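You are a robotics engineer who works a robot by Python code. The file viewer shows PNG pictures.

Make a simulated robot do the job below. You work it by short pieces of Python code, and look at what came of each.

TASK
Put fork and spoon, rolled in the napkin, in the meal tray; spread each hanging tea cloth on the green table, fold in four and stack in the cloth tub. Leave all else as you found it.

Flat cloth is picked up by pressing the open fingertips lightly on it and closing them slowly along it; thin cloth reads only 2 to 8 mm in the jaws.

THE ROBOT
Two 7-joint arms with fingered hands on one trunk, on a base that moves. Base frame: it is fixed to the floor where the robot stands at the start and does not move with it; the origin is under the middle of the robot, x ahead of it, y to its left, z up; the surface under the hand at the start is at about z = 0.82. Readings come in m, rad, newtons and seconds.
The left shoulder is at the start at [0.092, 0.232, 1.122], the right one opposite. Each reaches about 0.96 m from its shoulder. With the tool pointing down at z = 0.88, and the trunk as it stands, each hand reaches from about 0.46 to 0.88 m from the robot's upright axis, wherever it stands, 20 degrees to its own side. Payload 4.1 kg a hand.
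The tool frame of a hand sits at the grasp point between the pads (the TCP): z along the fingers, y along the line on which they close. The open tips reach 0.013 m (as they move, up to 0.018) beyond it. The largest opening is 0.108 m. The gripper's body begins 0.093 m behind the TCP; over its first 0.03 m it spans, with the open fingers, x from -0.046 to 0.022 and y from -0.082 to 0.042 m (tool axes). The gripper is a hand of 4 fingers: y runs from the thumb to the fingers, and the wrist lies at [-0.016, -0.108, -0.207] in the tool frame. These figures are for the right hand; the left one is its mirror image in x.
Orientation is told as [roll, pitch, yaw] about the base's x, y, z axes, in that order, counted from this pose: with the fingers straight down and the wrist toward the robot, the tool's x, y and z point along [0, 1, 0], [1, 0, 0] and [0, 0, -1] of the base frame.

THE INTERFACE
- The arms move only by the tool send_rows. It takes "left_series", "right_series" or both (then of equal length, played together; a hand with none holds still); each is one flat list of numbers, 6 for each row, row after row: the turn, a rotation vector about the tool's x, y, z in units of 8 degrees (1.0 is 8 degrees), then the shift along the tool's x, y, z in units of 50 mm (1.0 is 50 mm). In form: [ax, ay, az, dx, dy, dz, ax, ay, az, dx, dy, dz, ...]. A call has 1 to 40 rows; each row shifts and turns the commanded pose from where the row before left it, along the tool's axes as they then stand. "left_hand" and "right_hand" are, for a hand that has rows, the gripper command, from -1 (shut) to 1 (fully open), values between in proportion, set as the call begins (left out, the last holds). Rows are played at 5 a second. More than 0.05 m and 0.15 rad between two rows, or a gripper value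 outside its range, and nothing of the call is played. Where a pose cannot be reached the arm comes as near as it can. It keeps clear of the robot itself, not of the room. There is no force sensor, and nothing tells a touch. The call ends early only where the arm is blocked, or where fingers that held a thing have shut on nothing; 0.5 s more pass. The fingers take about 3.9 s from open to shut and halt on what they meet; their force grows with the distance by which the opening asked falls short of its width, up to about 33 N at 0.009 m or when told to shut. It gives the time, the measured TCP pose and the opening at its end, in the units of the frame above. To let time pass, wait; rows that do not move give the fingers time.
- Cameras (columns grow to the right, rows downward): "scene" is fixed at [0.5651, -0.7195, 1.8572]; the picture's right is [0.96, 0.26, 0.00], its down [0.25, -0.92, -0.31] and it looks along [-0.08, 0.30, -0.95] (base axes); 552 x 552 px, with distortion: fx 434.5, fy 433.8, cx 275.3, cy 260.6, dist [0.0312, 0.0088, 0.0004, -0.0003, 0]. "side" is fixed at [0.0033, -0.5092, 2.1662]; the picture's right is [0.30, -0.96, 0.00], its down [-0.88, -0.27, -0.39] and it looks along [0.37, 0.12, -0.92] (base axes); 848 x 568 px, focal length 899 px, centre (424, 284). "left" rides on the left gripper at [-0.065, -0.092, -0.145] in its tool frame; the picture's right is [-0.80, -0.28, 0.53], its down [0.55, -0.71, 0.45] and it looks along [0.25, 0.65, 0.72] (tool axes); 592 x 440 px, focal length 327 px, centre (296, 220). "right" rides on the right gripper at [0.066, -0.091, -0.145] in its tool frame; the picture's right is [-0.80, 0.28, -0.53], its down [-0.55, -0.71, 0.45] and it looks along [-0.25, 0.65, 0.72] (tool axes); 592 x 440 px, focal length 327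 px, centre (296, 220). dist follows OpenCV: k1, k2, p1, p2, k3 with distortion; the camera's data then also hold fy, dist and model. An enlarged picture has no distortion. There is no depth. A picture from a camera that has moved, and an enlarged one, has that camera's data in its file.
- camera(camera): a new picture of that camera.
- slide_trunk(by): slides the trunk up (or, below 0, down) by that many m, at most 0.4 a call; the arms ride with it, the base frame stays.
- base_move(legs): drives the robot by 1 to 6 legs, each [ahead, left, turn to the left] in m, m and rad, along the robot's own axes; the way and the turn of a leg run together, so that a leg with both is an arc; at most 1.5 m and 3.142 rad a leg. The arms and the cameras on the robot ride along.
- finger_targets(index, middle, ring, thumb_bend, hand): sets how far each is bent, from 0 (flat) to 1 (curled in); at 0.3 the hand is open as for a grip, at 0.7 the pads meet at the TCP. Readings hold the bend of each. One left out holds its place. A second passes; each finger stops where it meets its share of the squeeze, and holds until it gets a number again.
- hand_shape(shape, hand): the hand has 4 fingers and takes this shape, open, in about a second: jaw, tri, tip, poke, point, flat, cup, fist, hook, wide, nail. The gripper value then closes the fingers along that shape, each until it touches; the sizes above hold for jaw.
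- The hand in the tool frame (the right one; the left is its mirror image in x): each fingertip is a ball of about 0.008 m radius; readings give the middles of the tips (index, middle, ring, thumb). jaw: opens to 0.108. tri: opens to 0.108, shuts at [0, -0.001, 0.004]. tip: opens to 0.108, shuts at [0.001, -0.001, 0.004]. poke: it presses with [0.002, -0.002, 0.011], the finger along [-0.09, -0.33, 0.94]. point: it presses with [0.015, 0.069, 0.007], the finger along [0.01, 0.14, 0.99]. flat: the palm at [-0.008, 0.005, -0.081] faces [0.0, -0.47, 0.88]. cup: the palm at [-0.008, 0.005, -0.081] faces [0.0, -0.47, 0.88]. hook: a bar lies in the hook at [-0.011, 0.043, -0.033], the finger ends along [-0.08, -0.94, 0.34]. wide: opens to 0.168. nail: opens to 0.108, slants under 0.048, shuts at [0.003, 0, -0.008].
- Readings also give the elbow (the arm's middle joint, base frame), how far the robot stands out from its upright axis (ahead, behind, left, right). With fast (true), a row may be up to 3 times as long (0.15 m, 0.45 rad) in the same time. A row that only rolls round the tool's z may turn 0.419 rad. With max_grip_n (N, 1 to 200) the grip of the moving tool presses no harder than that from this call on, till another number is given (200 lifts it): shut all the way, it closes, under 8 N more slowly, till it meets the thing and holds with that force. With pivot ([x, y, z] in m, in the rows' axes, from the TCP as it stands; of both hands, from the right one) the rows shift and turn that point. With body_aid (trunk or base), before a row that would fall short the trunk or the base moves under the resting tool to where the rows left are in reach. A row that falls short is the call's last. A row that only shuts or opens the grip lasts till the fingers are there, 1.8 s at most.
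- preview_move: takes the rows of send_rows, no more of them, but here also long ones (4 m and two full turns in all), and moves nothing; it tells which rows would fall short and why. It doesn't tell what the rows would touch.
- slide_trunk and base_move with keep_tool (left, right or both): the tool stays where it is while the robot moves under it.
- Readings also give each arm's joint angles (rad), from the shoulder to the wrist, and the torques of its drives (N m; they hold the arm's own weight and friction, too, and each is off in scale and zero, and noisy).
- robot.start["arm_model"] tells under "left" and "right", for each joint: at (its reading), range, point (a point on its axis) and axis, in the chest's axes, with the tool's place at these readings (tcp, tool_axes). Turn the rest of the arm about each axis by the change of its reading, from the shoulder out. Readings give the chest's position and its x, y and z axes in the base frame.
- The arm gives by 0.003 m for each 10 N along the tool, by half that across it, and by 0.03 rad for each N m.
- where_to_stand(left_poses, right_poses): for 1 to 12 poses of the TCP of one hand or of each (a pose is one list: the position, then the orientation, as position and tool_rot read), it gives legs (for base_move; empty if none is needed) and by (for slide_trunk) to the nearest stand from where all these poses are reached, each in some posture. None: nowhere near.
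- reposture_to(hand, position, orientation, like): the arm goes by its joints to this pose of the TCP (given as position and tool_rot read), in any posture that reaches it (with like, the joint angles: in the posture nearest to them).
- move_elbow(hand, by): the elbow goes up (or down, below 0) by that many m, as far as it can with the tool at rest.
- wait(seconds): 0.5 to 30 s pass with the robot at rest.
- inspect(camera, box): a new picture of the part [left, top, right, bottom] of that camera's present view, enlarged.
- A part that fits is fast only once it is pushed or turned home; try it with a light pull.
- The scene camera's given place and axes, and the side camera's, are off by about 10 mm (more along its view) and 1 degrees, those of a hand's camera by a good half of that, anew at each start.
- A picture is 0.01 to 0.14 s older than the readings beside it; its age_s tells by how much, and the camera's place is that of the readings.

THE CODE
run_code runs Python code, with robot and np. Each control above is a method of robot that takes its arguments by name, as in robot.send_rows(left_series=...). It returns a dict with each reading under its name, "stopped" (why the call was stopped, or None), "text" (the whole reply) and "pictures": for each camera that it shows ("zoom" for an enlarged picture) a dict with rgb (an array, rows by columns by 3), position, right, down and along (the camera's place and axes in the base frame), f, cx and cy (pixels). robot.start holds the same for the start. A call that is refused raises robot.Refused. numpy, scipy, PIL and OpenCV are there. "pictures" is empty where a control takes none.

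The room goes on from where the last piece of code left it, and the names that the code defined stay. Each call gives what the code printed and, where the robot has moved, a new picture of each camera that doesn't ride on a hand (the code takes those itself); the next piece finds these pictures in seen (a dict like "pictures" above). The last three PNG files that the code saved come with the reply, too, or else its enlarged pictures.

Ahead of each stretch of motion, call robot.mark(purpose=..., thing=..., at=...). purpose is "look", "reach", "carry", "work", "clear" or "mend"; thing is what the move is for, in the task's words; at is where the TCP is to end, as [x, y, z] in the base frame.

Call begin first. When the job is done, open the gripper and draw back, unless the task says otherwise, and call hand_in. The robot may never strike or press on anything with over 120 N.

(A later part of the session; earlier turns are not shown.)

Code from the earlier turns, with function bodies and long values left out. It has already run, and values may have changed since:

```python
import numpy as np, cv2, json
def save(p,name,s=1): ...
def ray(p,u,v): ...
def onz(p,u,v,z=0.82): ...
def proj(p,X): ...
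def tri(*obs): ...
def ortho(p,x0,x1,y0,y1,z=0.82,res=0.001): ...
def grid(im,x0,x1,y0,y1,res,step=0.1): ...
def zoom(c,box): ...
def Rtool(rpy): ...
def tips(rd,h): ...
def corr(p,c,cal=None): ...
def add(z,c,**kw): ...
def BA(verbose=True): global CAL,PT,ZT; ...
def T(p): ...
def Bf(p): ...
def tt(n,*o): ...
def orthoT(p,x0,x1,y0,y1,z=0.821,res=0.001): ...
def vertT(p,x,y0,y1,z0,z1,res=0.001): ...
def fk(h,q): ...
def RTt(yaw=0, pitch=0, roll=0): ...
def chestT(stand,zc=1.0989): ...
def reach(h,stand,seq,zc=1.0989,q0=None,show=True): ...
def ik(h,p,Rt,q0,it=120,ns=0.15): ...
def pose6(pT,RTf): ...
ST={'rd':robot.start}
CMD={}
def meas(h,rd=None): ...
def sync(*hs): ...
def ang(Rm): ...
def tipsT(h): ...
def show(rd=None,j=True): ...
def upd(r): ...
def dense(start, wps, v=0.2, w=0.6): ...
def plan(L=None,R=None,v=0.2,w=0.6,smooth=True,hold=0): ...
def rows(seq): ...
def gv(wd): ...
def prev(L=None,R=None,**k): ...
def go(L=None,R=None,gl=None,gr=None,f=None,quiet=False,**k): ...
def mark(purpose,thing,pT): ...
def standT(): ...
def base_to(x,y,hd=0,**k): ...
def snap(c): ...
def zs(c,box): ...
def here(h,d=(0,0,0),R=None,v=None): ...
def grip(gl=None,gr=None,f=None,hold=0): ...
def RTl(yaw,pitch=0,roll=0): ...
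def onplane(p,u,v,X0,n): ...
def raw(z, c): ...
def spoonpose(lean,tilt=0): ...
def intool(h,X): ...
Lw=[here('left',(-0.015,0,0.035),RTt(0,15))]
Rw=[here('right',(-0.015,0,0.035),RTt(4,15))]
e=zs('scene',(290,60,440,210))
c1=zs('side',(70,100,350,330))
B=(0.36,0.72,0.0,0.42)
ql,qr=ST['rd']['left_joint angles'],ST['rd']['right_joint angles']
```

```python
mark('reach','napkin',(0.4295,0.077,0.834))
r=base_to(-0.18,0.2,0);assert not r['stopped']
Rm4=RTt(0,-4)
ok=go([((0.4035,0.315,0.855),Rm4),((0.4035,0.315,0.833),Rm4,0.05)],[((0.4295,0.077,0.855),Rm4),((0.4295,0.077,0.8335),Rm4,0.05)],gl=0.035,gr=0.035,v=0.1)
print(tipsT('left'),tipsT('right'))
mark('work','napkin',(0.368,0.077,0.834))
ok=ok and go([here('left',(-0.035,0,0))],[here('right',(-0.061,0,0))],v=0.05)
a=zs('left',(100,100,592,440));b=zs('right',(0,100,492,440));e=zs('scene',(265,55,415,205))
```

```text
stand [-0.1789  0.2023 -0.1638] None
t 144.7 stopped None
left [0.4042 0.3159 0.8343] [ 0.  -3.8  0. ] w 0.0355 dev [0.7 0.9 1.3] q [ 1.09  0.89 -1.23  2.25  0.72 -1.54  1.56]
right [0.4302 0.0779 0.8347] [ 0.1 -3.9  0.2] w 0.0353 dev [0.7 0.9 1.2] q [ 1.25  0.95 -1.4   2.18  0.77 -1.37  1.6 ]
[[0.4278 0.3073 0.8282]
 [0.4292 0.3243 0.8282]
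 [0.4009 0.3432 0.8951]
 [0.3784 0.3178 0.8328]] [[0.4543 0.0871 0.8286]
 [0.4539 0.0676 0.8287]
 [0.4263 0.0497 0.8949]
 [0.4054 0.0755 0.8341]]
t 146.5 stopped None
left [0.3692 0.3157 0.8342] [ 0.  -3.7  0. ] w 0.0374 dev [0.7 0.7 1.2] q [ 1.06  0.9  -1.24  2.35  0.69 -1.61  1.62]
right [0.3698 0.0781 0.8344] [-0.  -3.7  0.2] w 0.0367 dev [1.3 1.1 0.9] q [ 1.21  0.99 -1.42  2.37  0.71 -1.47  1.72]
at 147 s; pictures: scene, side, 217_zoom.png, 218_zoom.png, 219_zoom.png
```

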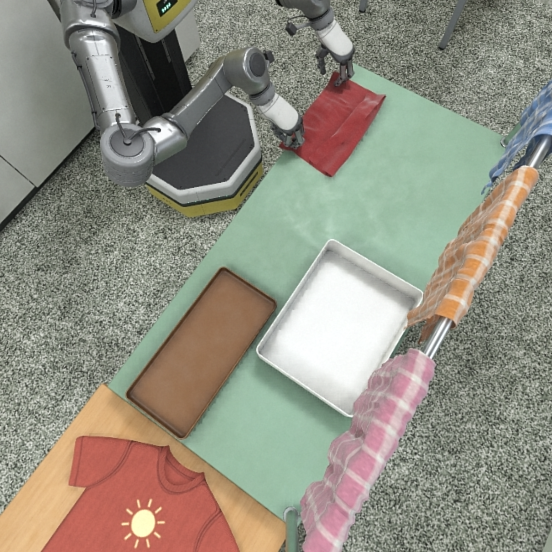

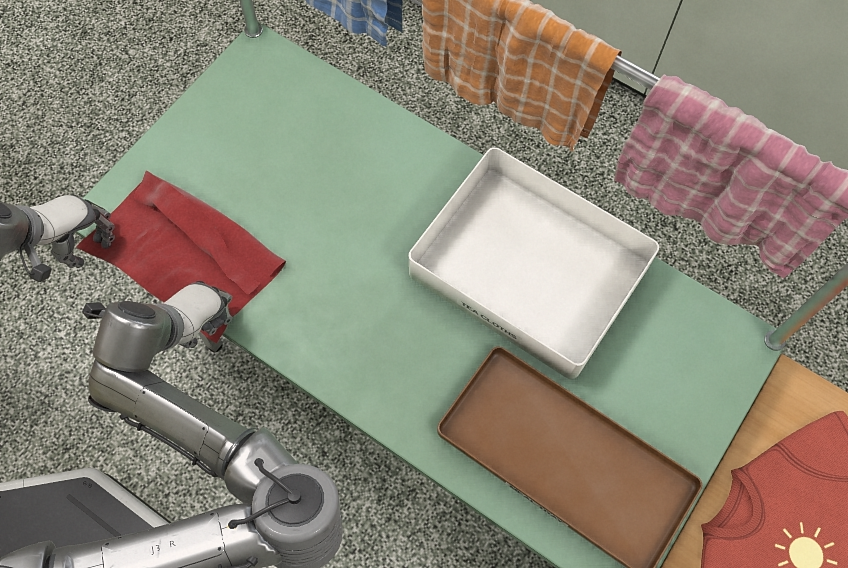

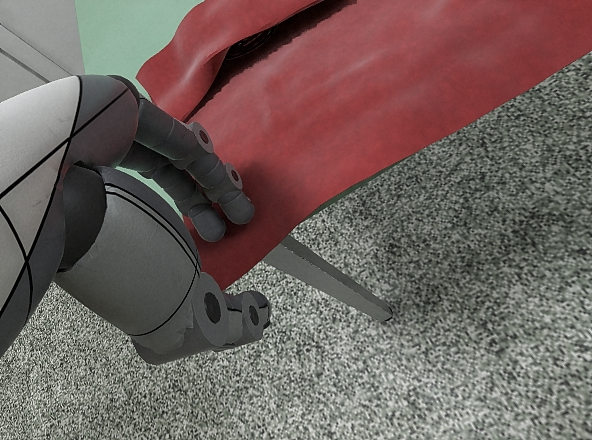

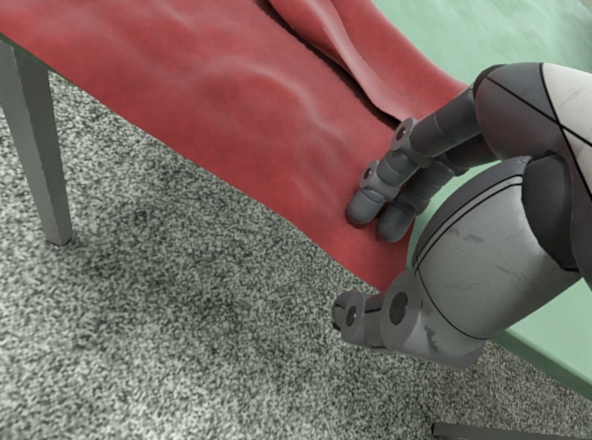

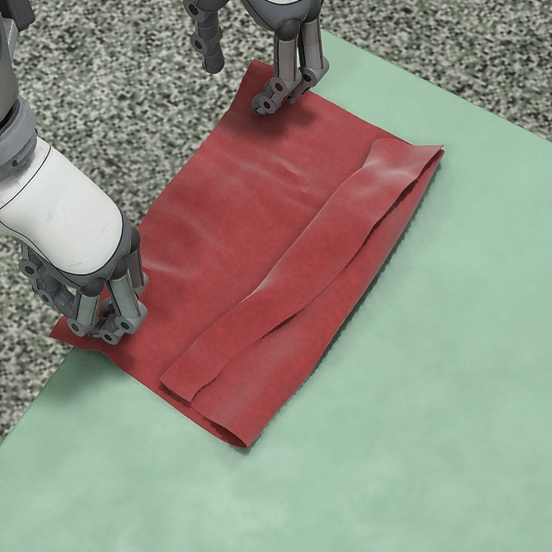

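```python
def pivot_wps(h,off,Rs,d=(0,0,0)):
    F=CMD[h][0]+CMD[h][1]@np.array(off);n=len(Rs)
    return [(F+np.array(d)*(i+1)/n-Rm@np.array(off),Rm) for i,Rm in enumerate(Rs)]
Rs=[RTt(0,p_) for p_ in (8,20,32,45)]
Lw=pivot_wps('left',(0,0.0265,0.004),Rs,(-0.001,0,0.0003));Rw=pivot_wps('right',(0,0.0265,0.004),Rs,(-0.002,0,0.0003))
mark('reach','napkin',Rw[-1][0])
prev(Lw,Rw)
go(Lw,Rw,w=0.5,smooth=False)
print(tipsT('left'),tipsT('right'))
a=zs('left',(200,160,500,380));b=zs('right',(130,160,430,380));e=zs('scene',(255,105,347,197))
```

```text
8 rows: every row is in reach
left fingertips at the last pose, as now bent (base frame): [[0.469, 0.166, 0.825], [0.476, 0.183, 0.825], [0.416, 0.222, 0.848], [0.438, 0.188, 0.791]]
right fingertips at the last pose, as now bent (base frame): [[0.399, -0.043, 0.825], [0.393, -0.06, 0.827], [0.323, -0.055, 0.848], [0.361, -0.042, 0.792]]
t 149.5 stopped None
left [0.3722 0.3157 0.8122] [ 0.2 45.2  0.1] w 0.0362 dev [0.1 0.7 0.6] q [ 0.82  0.81 -1.64  2.22 -0.66 -1.68  1.83]
right [0.3708 0.0778 0.8131] [ 0.1 45.1  0.2] w 0.0348 dev [-0.3  0.8  1. ] q [ 0.93  0.85 -1.78  2.24 -0.63 -1.72  1.95]
[[0.3932 0.3072 0.8265]
 [0.3944 0.3256 0.8275]
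 [0.324  0.3428 0.8497]
 [0.3563 0.3176 0.7917]] [[0.3927 0.0872 0.8279]
 [0.3927 0.0685 0.828 ]
 [0.3227 0.0497 0.8496]
 [0.355  0.0756 0.794 ]]
at 149 s; pictures: scene, side, 223_zoom.png, 224_zoom.png, 225_zoom.png
```

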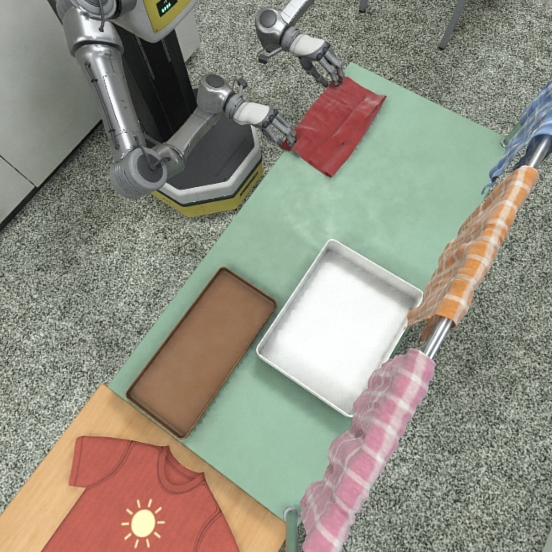

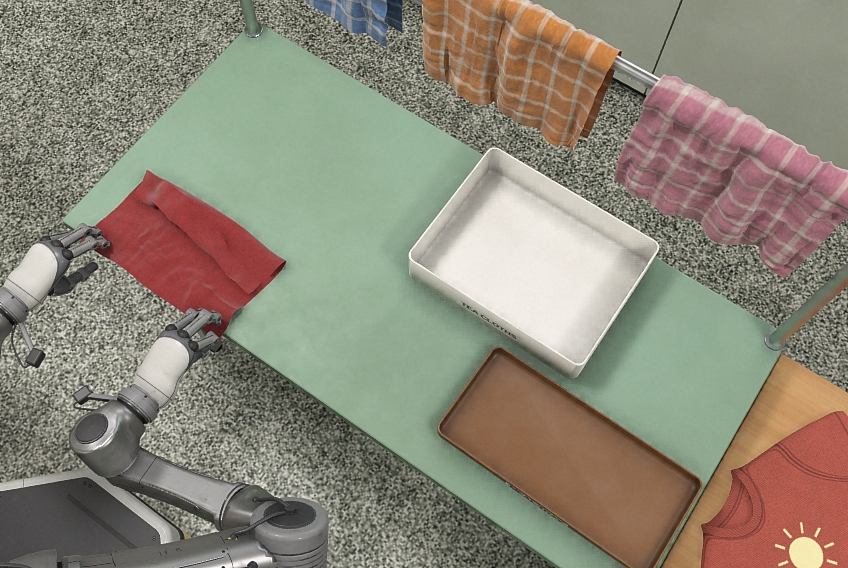

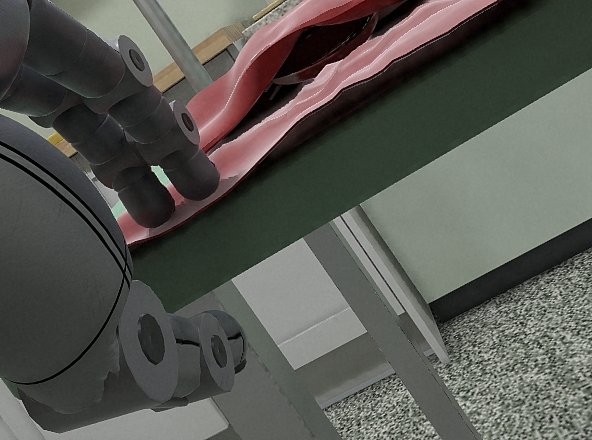

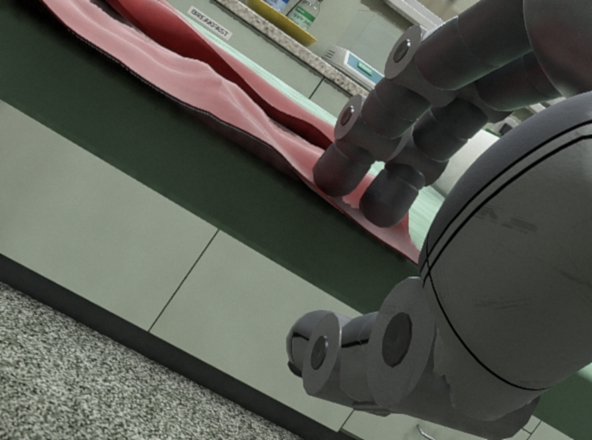

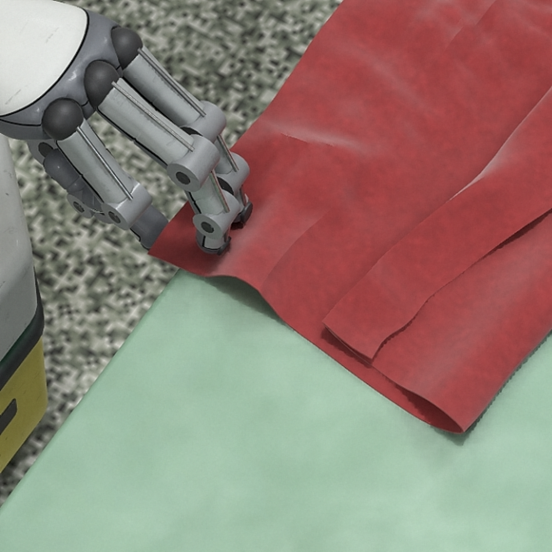

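```python
mark('work','napkin',(0.38,0.077,0.825))
go([here('left',(0.008,0,0.0135))],[here('right',(0.008,0,0.013))],gl=0,gr=0,f=15,v=0.013,hold=3)
for h in('left','right'):print(ST['rd'][h+'_fingertips'])
a=zs('left',(200,160,500,380));b=zs('right',(130,160,430,380));e=zs('scene',(265,55,415,205))
```

```text
t 152.1 stopped None
left [0.3799 0.3163 0.8251] [ 0.1 45.   0.1] w 0.0022 dev [-0.2  1.3  0. ] q [ 0.83  0.83 -1.61  2.24 -0.63 -1.67  1.82]
right [0.3789 0.0779 0.8251] [ 0.1 44.9  0.2] w 0.0043 dev [-0.2  0.9  0. ] q [ 0.95  0.86 -1.75  2.25 -0.59 -1.71  1.94]
[[-0.0098, 0.0091, 0.0034], [0.0101, 0.0085, 0.0029], [0.0267, -0.0067, -0.064], [-0.0005, -0.0065, 0.003]]
[[0.0101, 0.0096, 0.0049], [-0.0086, 0.0199, 0.0026], [-0.0262, -0.0066, -0.063], [0.0019, -0.0043, 0.0027]]
at 152 s; pictures: scene, side, 228_zoom.png, 229_zoom.png, 230_zoom.png
```

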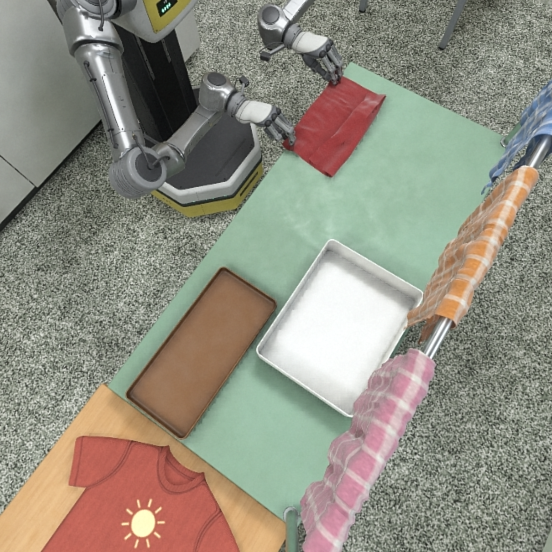

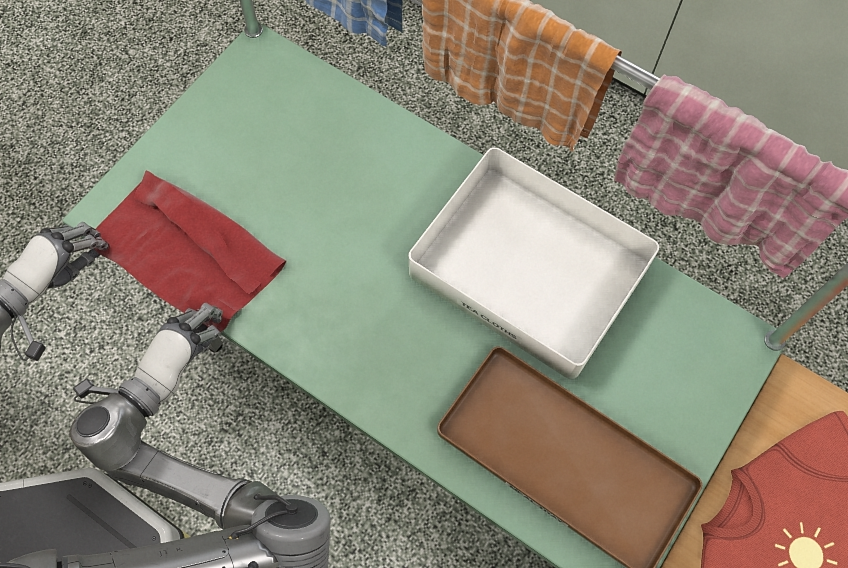

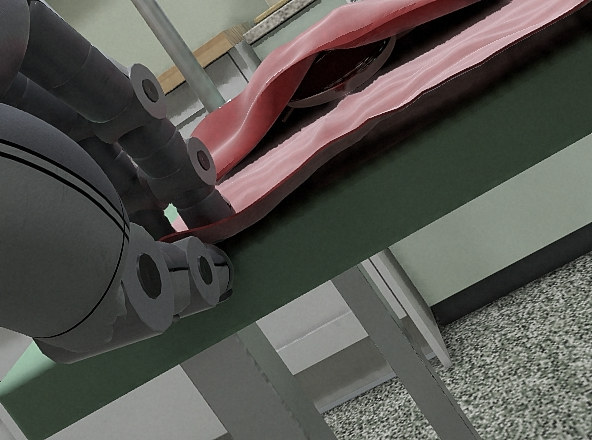

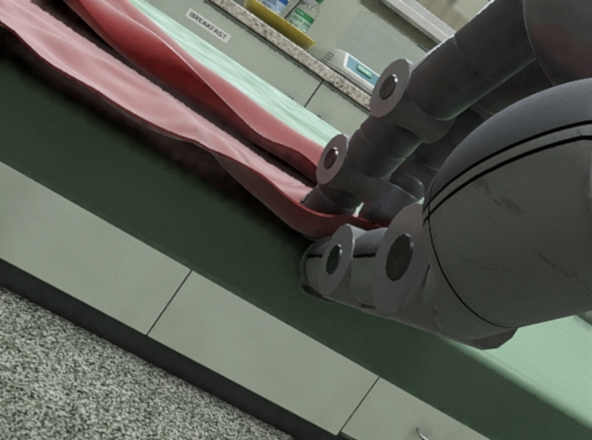

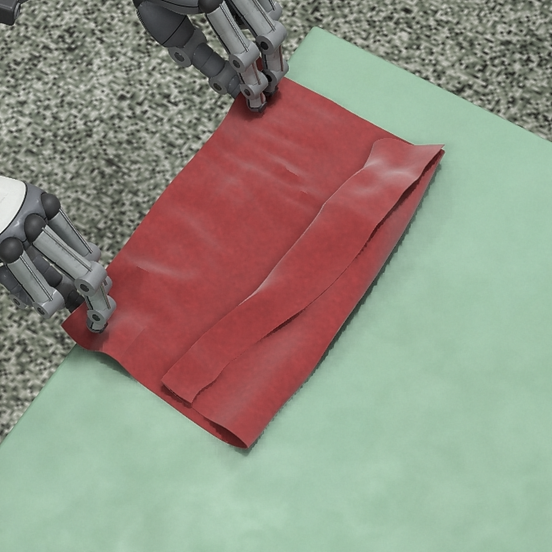

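```python
tt('fold R',(e,247,447),(snap('side'),285,262));
for uv in [(162,383),(375,140),(443,146),(330,195)]:print(T(onz(e,*uv,0.832)))
mark('work','napkin',(0.56,0.077,0.845))
path=[(0.383,0.845,42),(0.392,0.868,36),(0.415,0.897,24),(0.452,0.919,8),(0.492,0.925,-8)]
Lw=[((x,0.317,z),RTt(0,p_)) for x,z,p_ in path];Rw=[((x,0.075,z),RTt(0,p_)) for x,z,p_ in path]
go(Lw,Rw,v=0.07,w=0.45)
a=zs('left',(100,100,592,440));e=zs('scene',(265,55,415,205));c1=zs('side',(70,120,330,330))
```

```text
fold R [0.5391 0.0474 0.8244] [0.0002, 0.0002]
[0.4617 0.0548 0.832 ]
[0.4845 0.323  0.832 ]
[0.5308 0.346  0.832 ]
[0.4812 0.2611 0.832 ]
t 155.4 stopped None
left [0.492  0.3173 0.9253] [-0.2 -8.1 -0.1] w 0.0 dev [-0.   0.3  0.3] q [ 1.3   0.86 -1.12  1.95  1.04 -1.52  1.32]
right [0.4918 0.0764 0.9246] [ 0.2 -8.1  0. ] w 0.0 dev [-0.2  1.4 -0.4] q [ 1.44  0.94 -1.31  1.96  1.11 -1.37  1.38]
at 156 s; pictures: scene, side, 234_zoom.png, 235_zoom.png, 236_zoom.png
```

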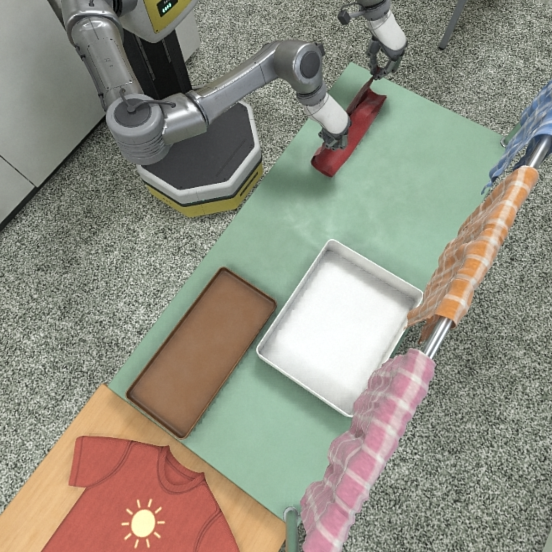

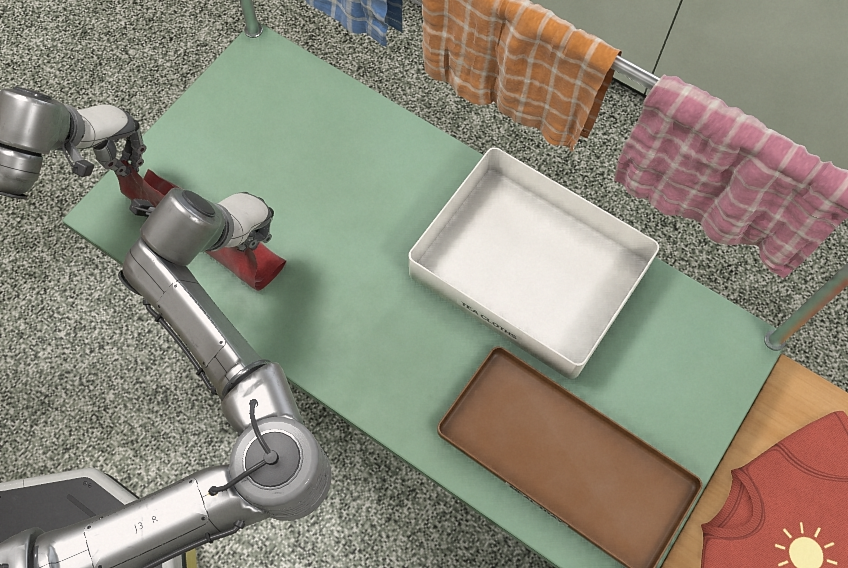

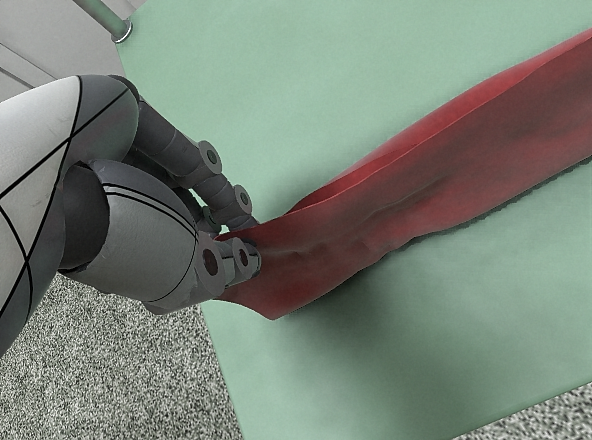

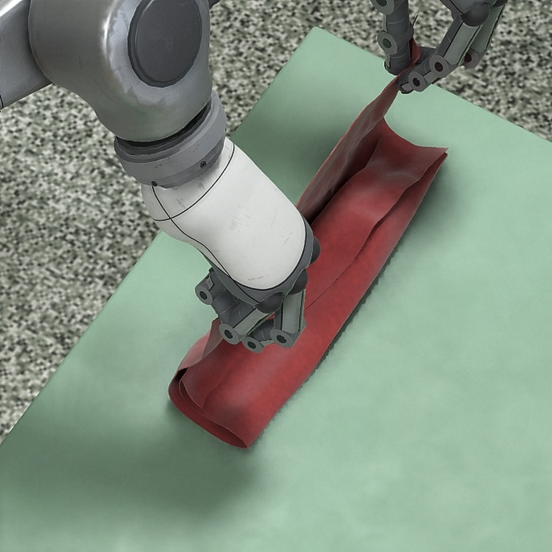

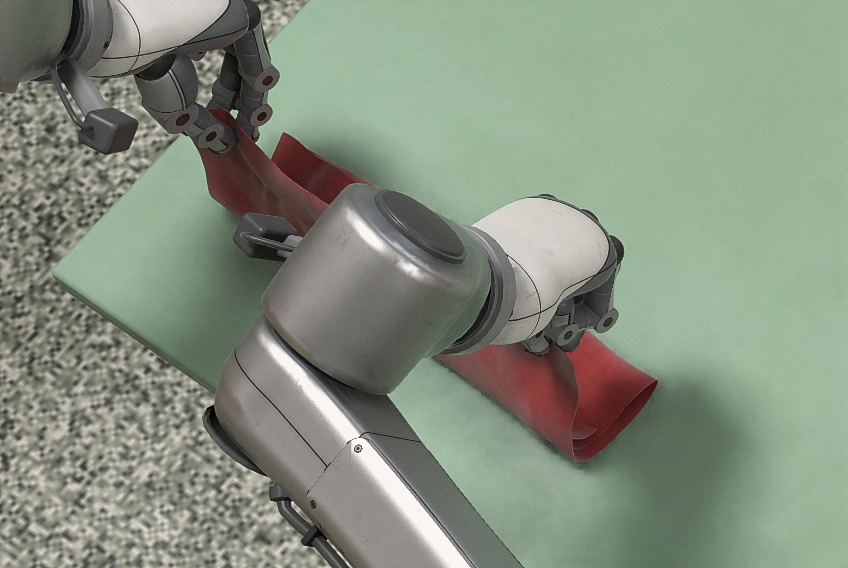

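```python
Lw=[((x,0.318,z),RTt(0,p_)) for x,z,p_ in [(0.525,0.908,-18),(0.550,0.880,-27),(0.560,0.850,-33)]]
Rw=[((x,0.074,z),RTt(0,p_)) for x,z,p_ in [(0.530,0.908,-18),(0.560,0.880,-27),(0.572,0.848,-33)]]
prev(Lw,Rw)
go(Lw,Rw,v=0.06,w=0.45)
a=zs('left',(100,100,592,440));b=zs('right',(0,100,492,440));c1=zs('side',(70,120,330,330))
```

```text
4 rows: every row is in reach
left fingertips at the last pose, as now bent (base frame): [[0.635, 0.114, 0.841], [0.639, 0.134, 0.844], [0.673, 0.14, 0.912], [0.629, 0.124, 0.849]]
right fingertips at the last pose, as now bent (base frame): [[0.575, -0.1, 0.838], [0.573, -0.123, 0.839], [0.591, -0.147, 0.909], [0.568, -0.108, 0.843]]
t 158.2 stopped None
left [0.5605 0.3181 0.8501] [ -0.1 -33.1  -0.3] w 0.0 dev [0.5 0.1 0.1] q [ 1.38  0.56 -1.15  1.17  1.4  -1.55  0.85]
right [0.573  0.0761 0.848 ] [  0.2 -33.1   0.3] w 0.0 dev [1.  2.1 0. ] q [ 1.46  0.56 -1.31  1.09  1.53 -1.45  0.8 ]
at 158 s; pictures: scene, side, 240_zoom.png, 241_zoom.png, 242_zoom.png
```

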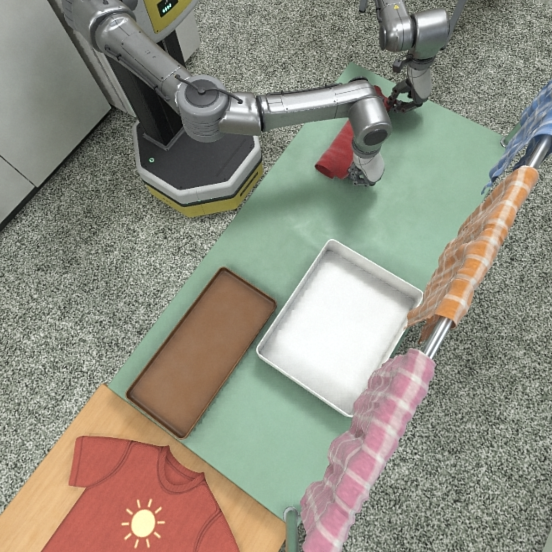

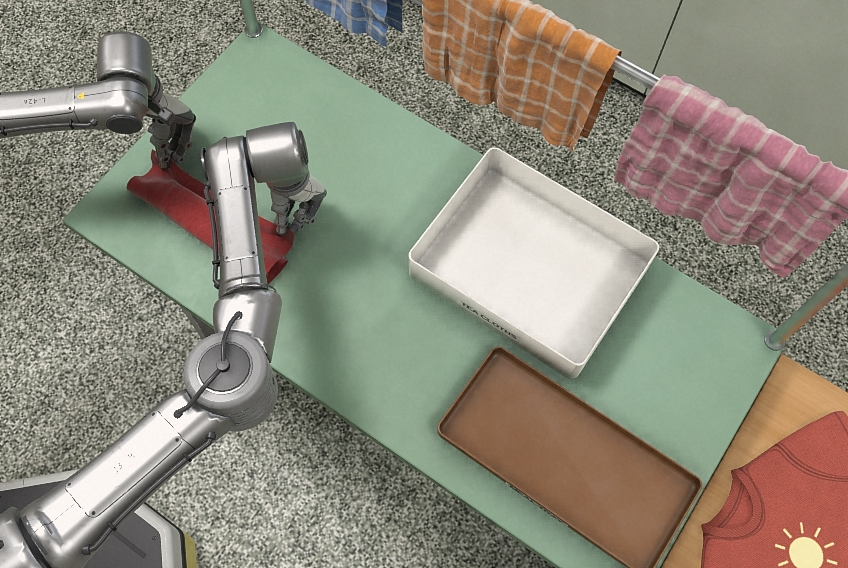

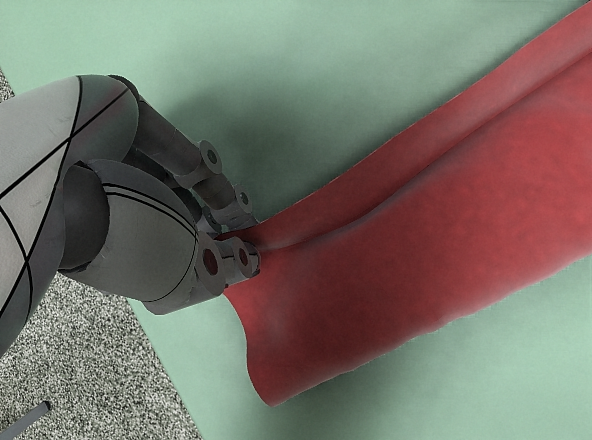

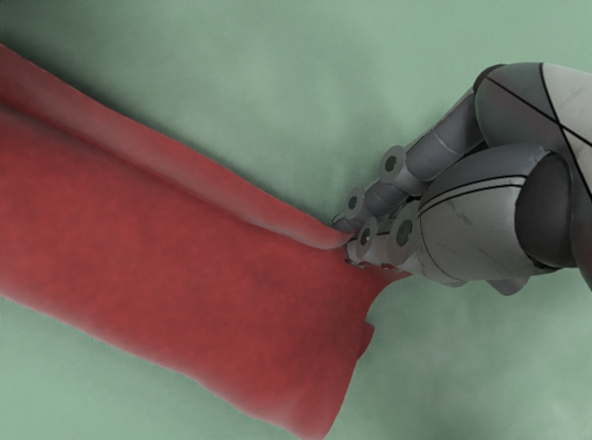

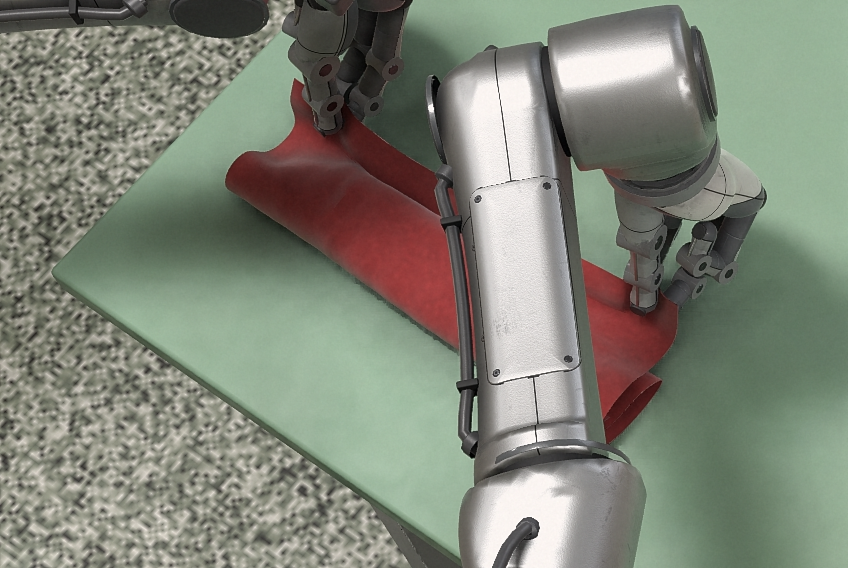

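```python
mark('clear','napkin',(0.60,0.074,0.89))
go([here('left',(0.002,0,-0.004))],[here('right',(0.002,0,-0.003))],gl=0.022,gr=0.022,v=0.005,quiet=True)
go([here('left',(0.022,0.004,0.008)),((0.59,0.35,0.90),RTt(0,-15))],[here('right',(0.022,-0.004,0.008)),((0.60,0.05,0.90),RTt(0,-15))],v=0.07)
a=zs('left',(0,0,592,440));b=zs('right',(0,0,592,440));c1=zs('side',(70,120,330,330))
```

```text
t 162.8 stopped None
left [0.5903 0.3496 0.899 ] [ -0.2 -15.3   0. ] w 0.0221 dev [ 0.3 -0.4 -1. ] q [ 1.37  0.74 -1.17  1.44  1.2  -1.4   0.98]
right [0.6007 0.0491 0.8988] [  0.4 -15.2   0.1] w 0.0221 dev [ 0.7 -0.9 -1.2] q [ 1.47  0.76 -1.34  1.39  1.31 -1.27  0.98]
at 163 s; pictures: scene, side, 246_zoom.png, 247_zoom.png, 248_zoom.png
```

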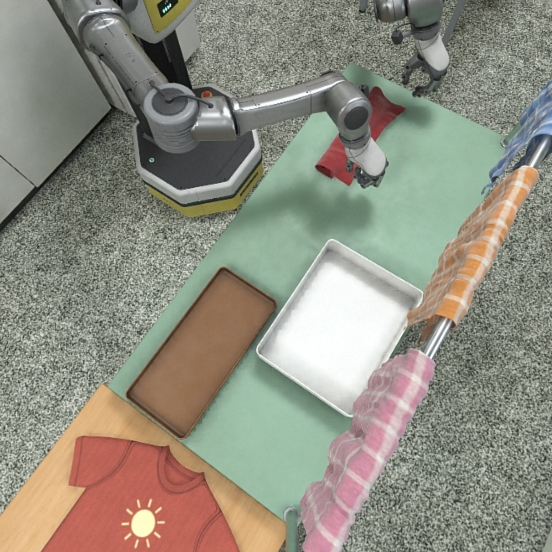

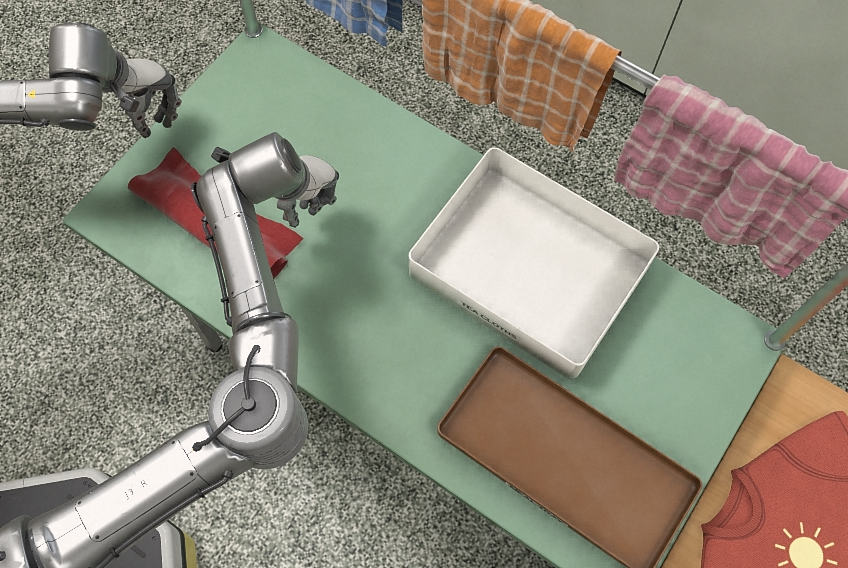

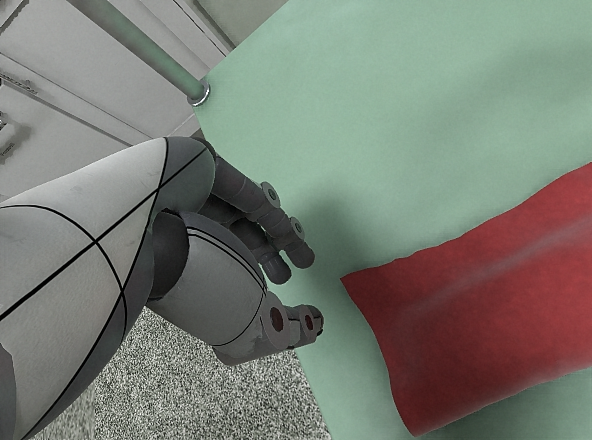

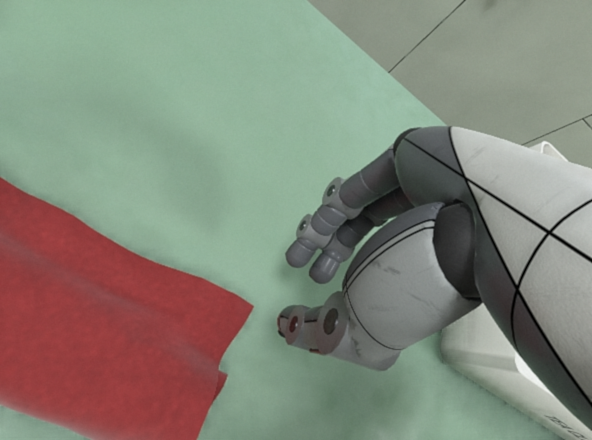

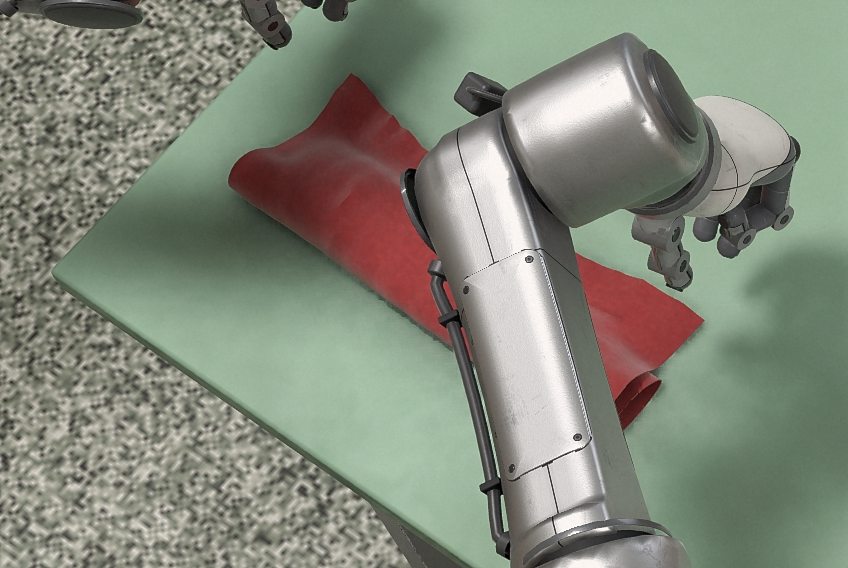

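```python
e=zs('scene',(295,70,425,200))
B=(0.42,0.64,0.0,0.40)
save(np.vstack([grid(orthoT(p,*B,z=0.828,res=0.0005),*B,0.0005,0.05) for p in (e,c1)]),'o1.png')
for uv in [(416,437),(341,278),(380,340),(592,368)]:print('L',T(onz(a,*uv,0.828)))
for uv in [(253,306),(227,374),(0,177)]:print('R',T(onz(b,*uv,0.826)))
```

```text
L [0.4893 0.3451 0.828 ]
L [0.599 0.34  0.828]
L [0.5479 0.336  0.828 ]
L [0.4875 0.24   0.828 ]
R [0.5913 0.0494 0.826 ]
R [0.5443 0.0435 0.826 ]
R [0.5813 0.2234 0.826 ]
at 163 s; pictures: o1.png
```

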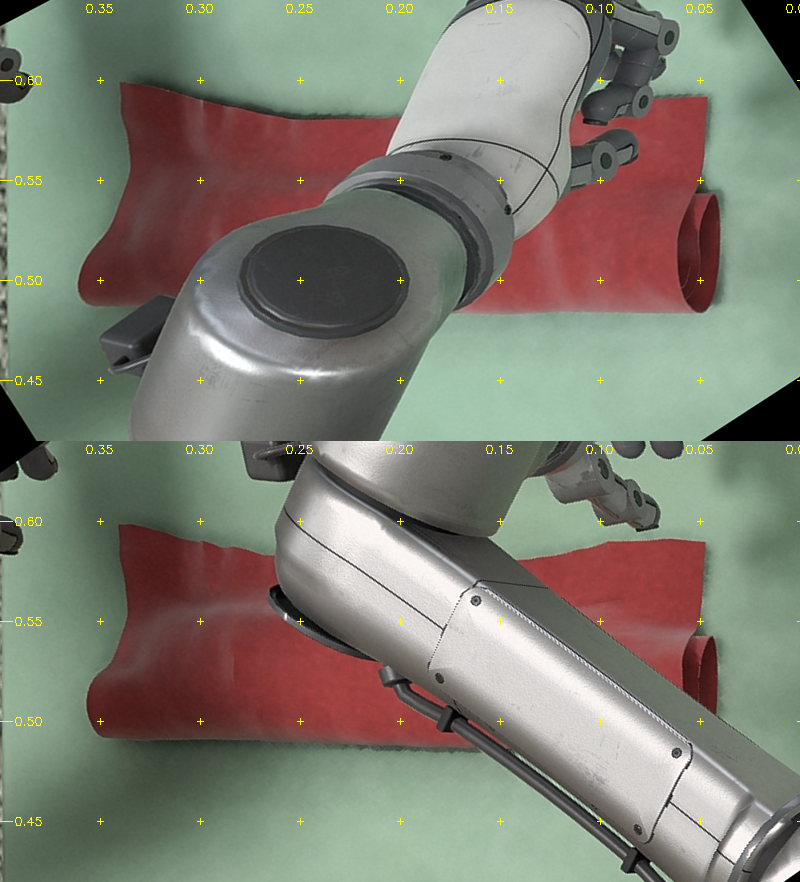

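```python
mark('reach','napkin roll',(0.517,0.07,0.833))
Rg=RTt(0,0.6)
ok=go([((0.517,0.316,0.875),Rg)],[((0.516,0.07,0.875),Rg)],gl=0.076,gr=0.076,v=0.05,quiet=True)
ok=ok and go([((0.517,0.316,0.8322),Rg)],[((0.516,0.07,0.8325),Rg)],v=0.06)
print(tipsT('left'),tipsT('right'))
ok=ok and grip(0,0,f=15,hold=8)
for h in('left','right'):print(ST['rd'][h+'_fingertips'])
a=zs('left',(150,100,592,440));b=zs('right',(0,100,442,440));e=zs('scene',(295,70,425,200))
```

```text
t 166.5 stopped None
left [0.5161 0.3152 0.8328] [-0.1  0.7 -0.2] w 0.0744 dev [-0.9 -0.8  0.6] q [ 1.15  0.82 -1.25  1.91  0.69 -1.35  1.41]
right [0.5155 0.0695 0.8334] [-0.2  0.4  0.1] w 0.0732 dev [-0.5 -0.5  0.9] q [ 1.28  0.9  -1.43  1.93  0.74 -1.22  1.5 ]
[[0.5614 0.3056 0.8289]
 [0.5616 0.3239 0.8293]
 [0.5073 0.3429 0.8928]
 [0.4699 0.3204 0.8291]] [[0.562  0.0781 0.8296]
 [0.5618 0.0611 0.8293]
 [0.5078 0.042  0.8938]
 [0.4696 0.065  0.8313]]
t 172.4 stopped None
left [0.5159 0.3152 0.8336] [-0.1  0.6 -0.3] w 0.0 dev [-1.1 -0.8  1.4] q [ 1.16  0.82 -1.25  1.91  0.69 -1.34  1.4 ]
right [0.5155 0.0698 0.8344] [-0.1  0.2  0.2] w 0.0 dev [-0.5 -0.2  1.9] q [ 1.28  0.9  -1.43  1.93  0.75 -1.22  1.5 ]
[[-0.0076, 0.0015, 0.0038], [0.0097, 0.0049, 0.0045], [0.0286, -0.0042, -0.0704], [0.0, -0.0147, 0.0041]]
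[[0.008, 0.0034, 0.0052], [-0.01, 0.0047, 0.0025], [-0.0269, -0.0033, -0.0714], [0.0, -0.0158, 0.0043]]
at 172 s; pictures: scene, side, 254_zoom.png, 255_zoom.png, 256_zoom.png
```

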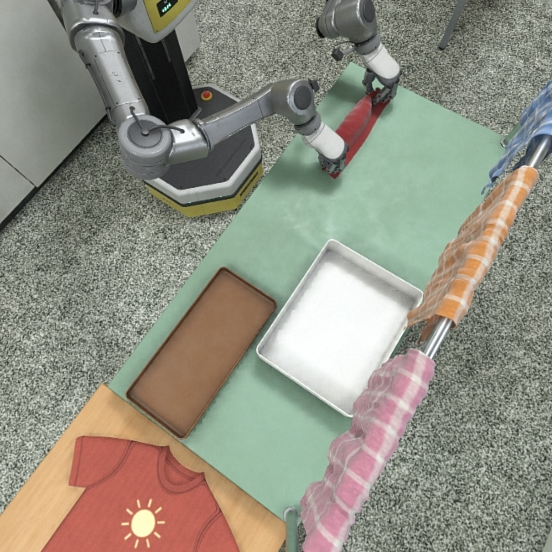

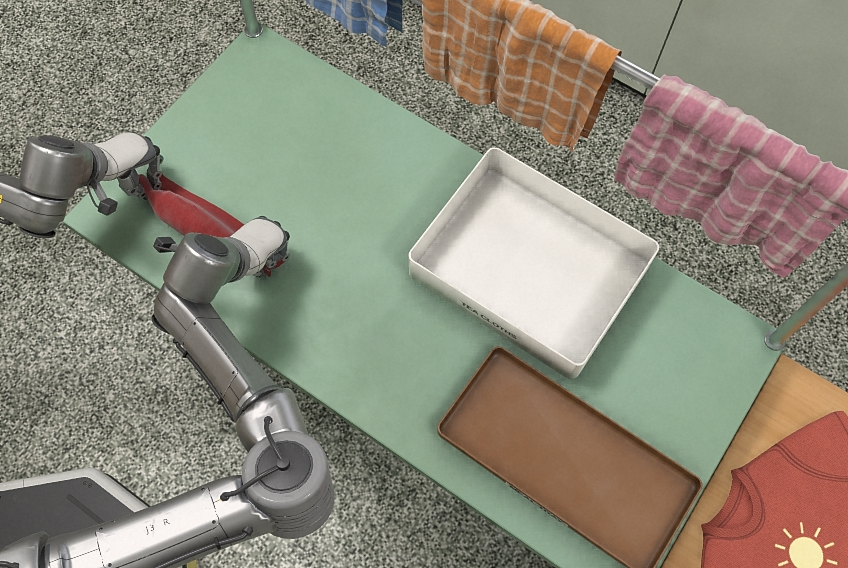

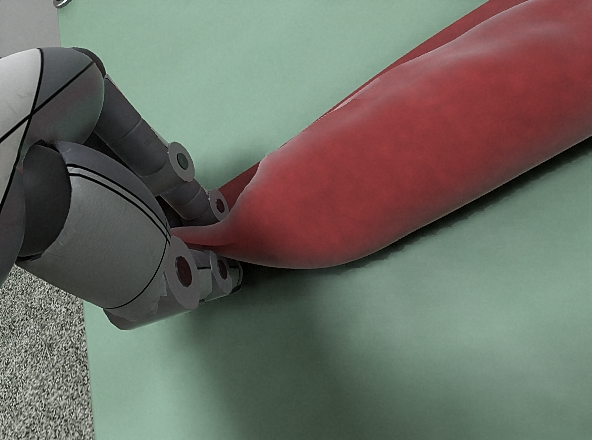

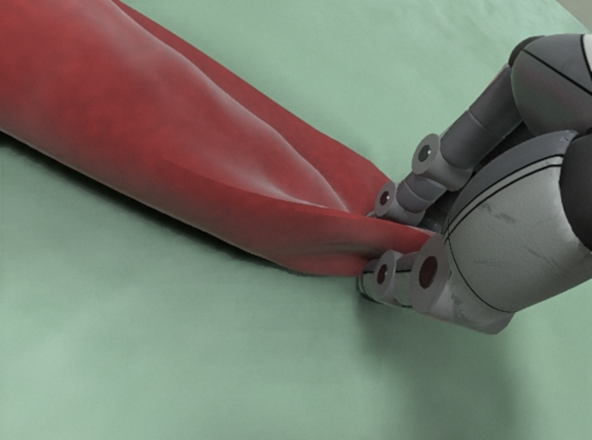

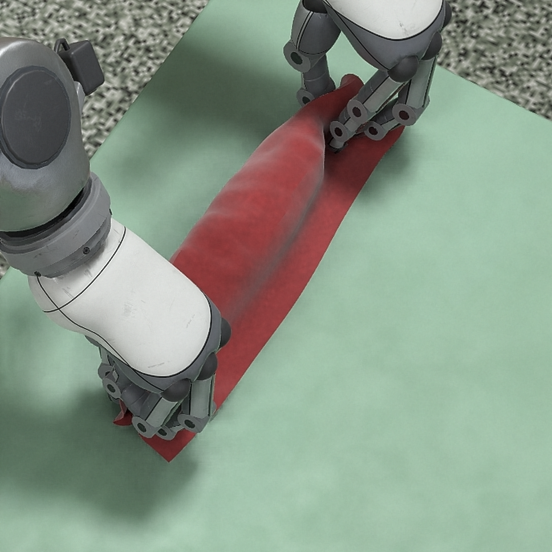

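```python
mark('carry','napkin roll',(0.53,-0.626,0.85))
ok=go([here('left',(0,0.002,0.035))],[here('right',(0,-0.002,0.035))],gl=0,gr=0,f=22,v=0.05)
a=zs('left',(150,60,592,400));b=zs('right',(0,60,442,400));e=zs('scene',(295,60,425,190))
```

```text
t 173.8 stopped None
left [0.5166 0.3174 0.8672] [-0.1  0.6 -0.3] w 0.0 dev [-0.4 -0.6 -0. ] q [ 1.21  0.84 -1.23  1.94  0.76 -1.38  1.4 ]
right [0.5162 0.0671 0.8669] [-0.2  0.2  0.2] w 0.0 dev [ 0.2 -0.9 -0.6] q [ 1.34  0.93 -1.42  1.96  0.82 -1.24  1.49]
at 174 s; pictures: scene, side, 259_zoom.png, 260_zoom.png, 261_zoom.png
```

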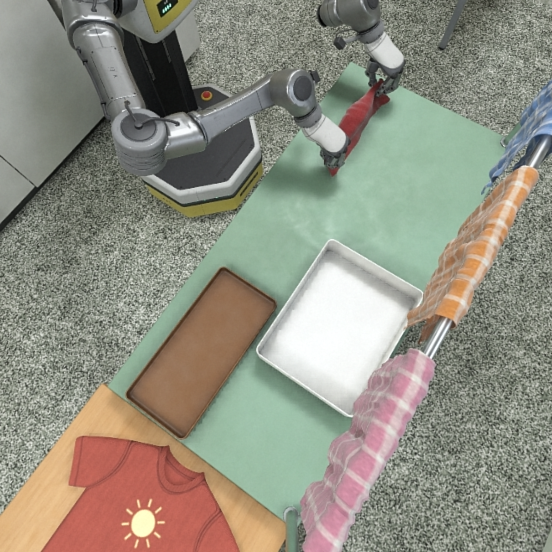

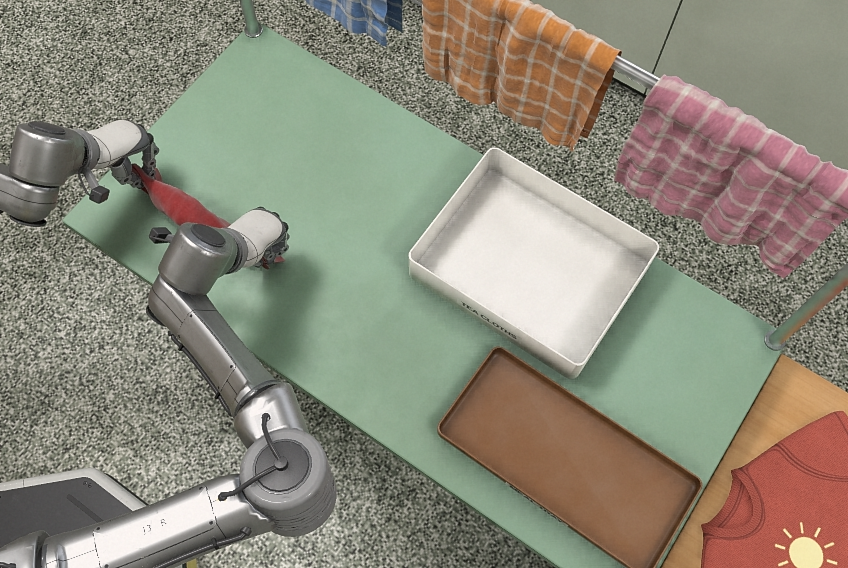

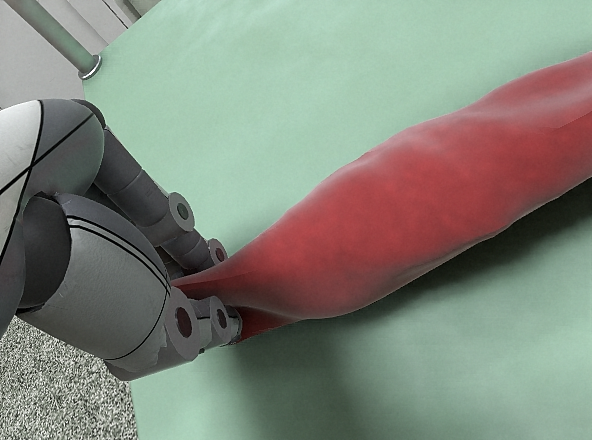

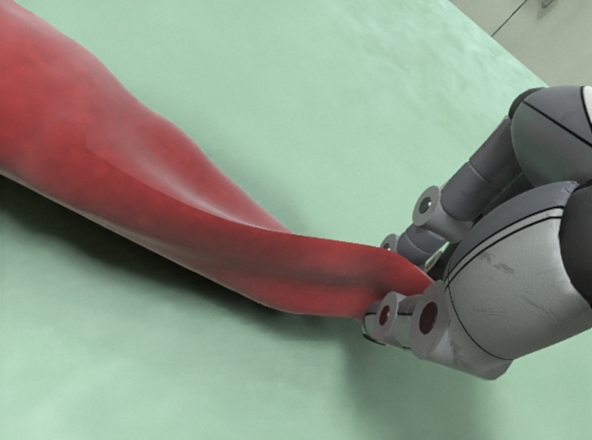

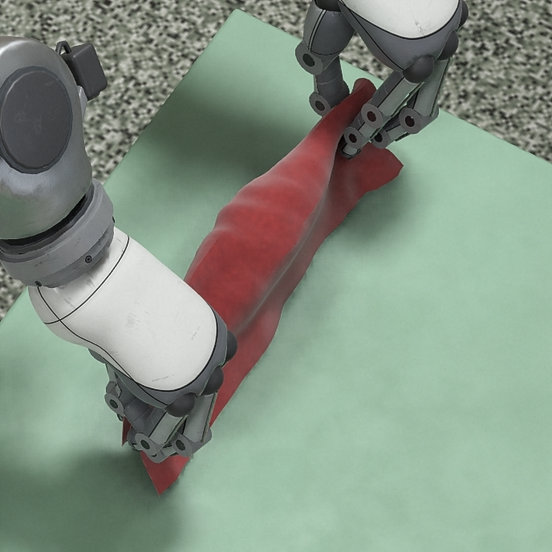

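```python
ok=go([here('left',(0.0,0.002,0.055),RTt(0,10))],[here('right',(0,-0.002,0.055),RTt(0,10))],v=0.06)
a=zs('left',(150,60,592,400));b=zs('right',(0,60,442,400));e=zs('scene',(295,45,425,175))
```

```text
t 175.3 stopped None
left [0.5167 0.3194 0.9225] [-0.   9.7 -0.2] w 0.0 dev [-0.3 -0.6  0.3] q [ 1.23  0.89 -1.19  2.04  0.64 -1.42  1.45]
right [0.5158 0.0658 0.9227] [ 0.1 10.   0.1] w 0.0 dev [-0.2 -0.2  0.2] q [ 1.36  0.99 -1.38  2.06  0.67 -1.29  1.55]
at 176 s; pictures: scene, side, 264_zoom.png, 265_zoom.png, 266_zoom.png
```

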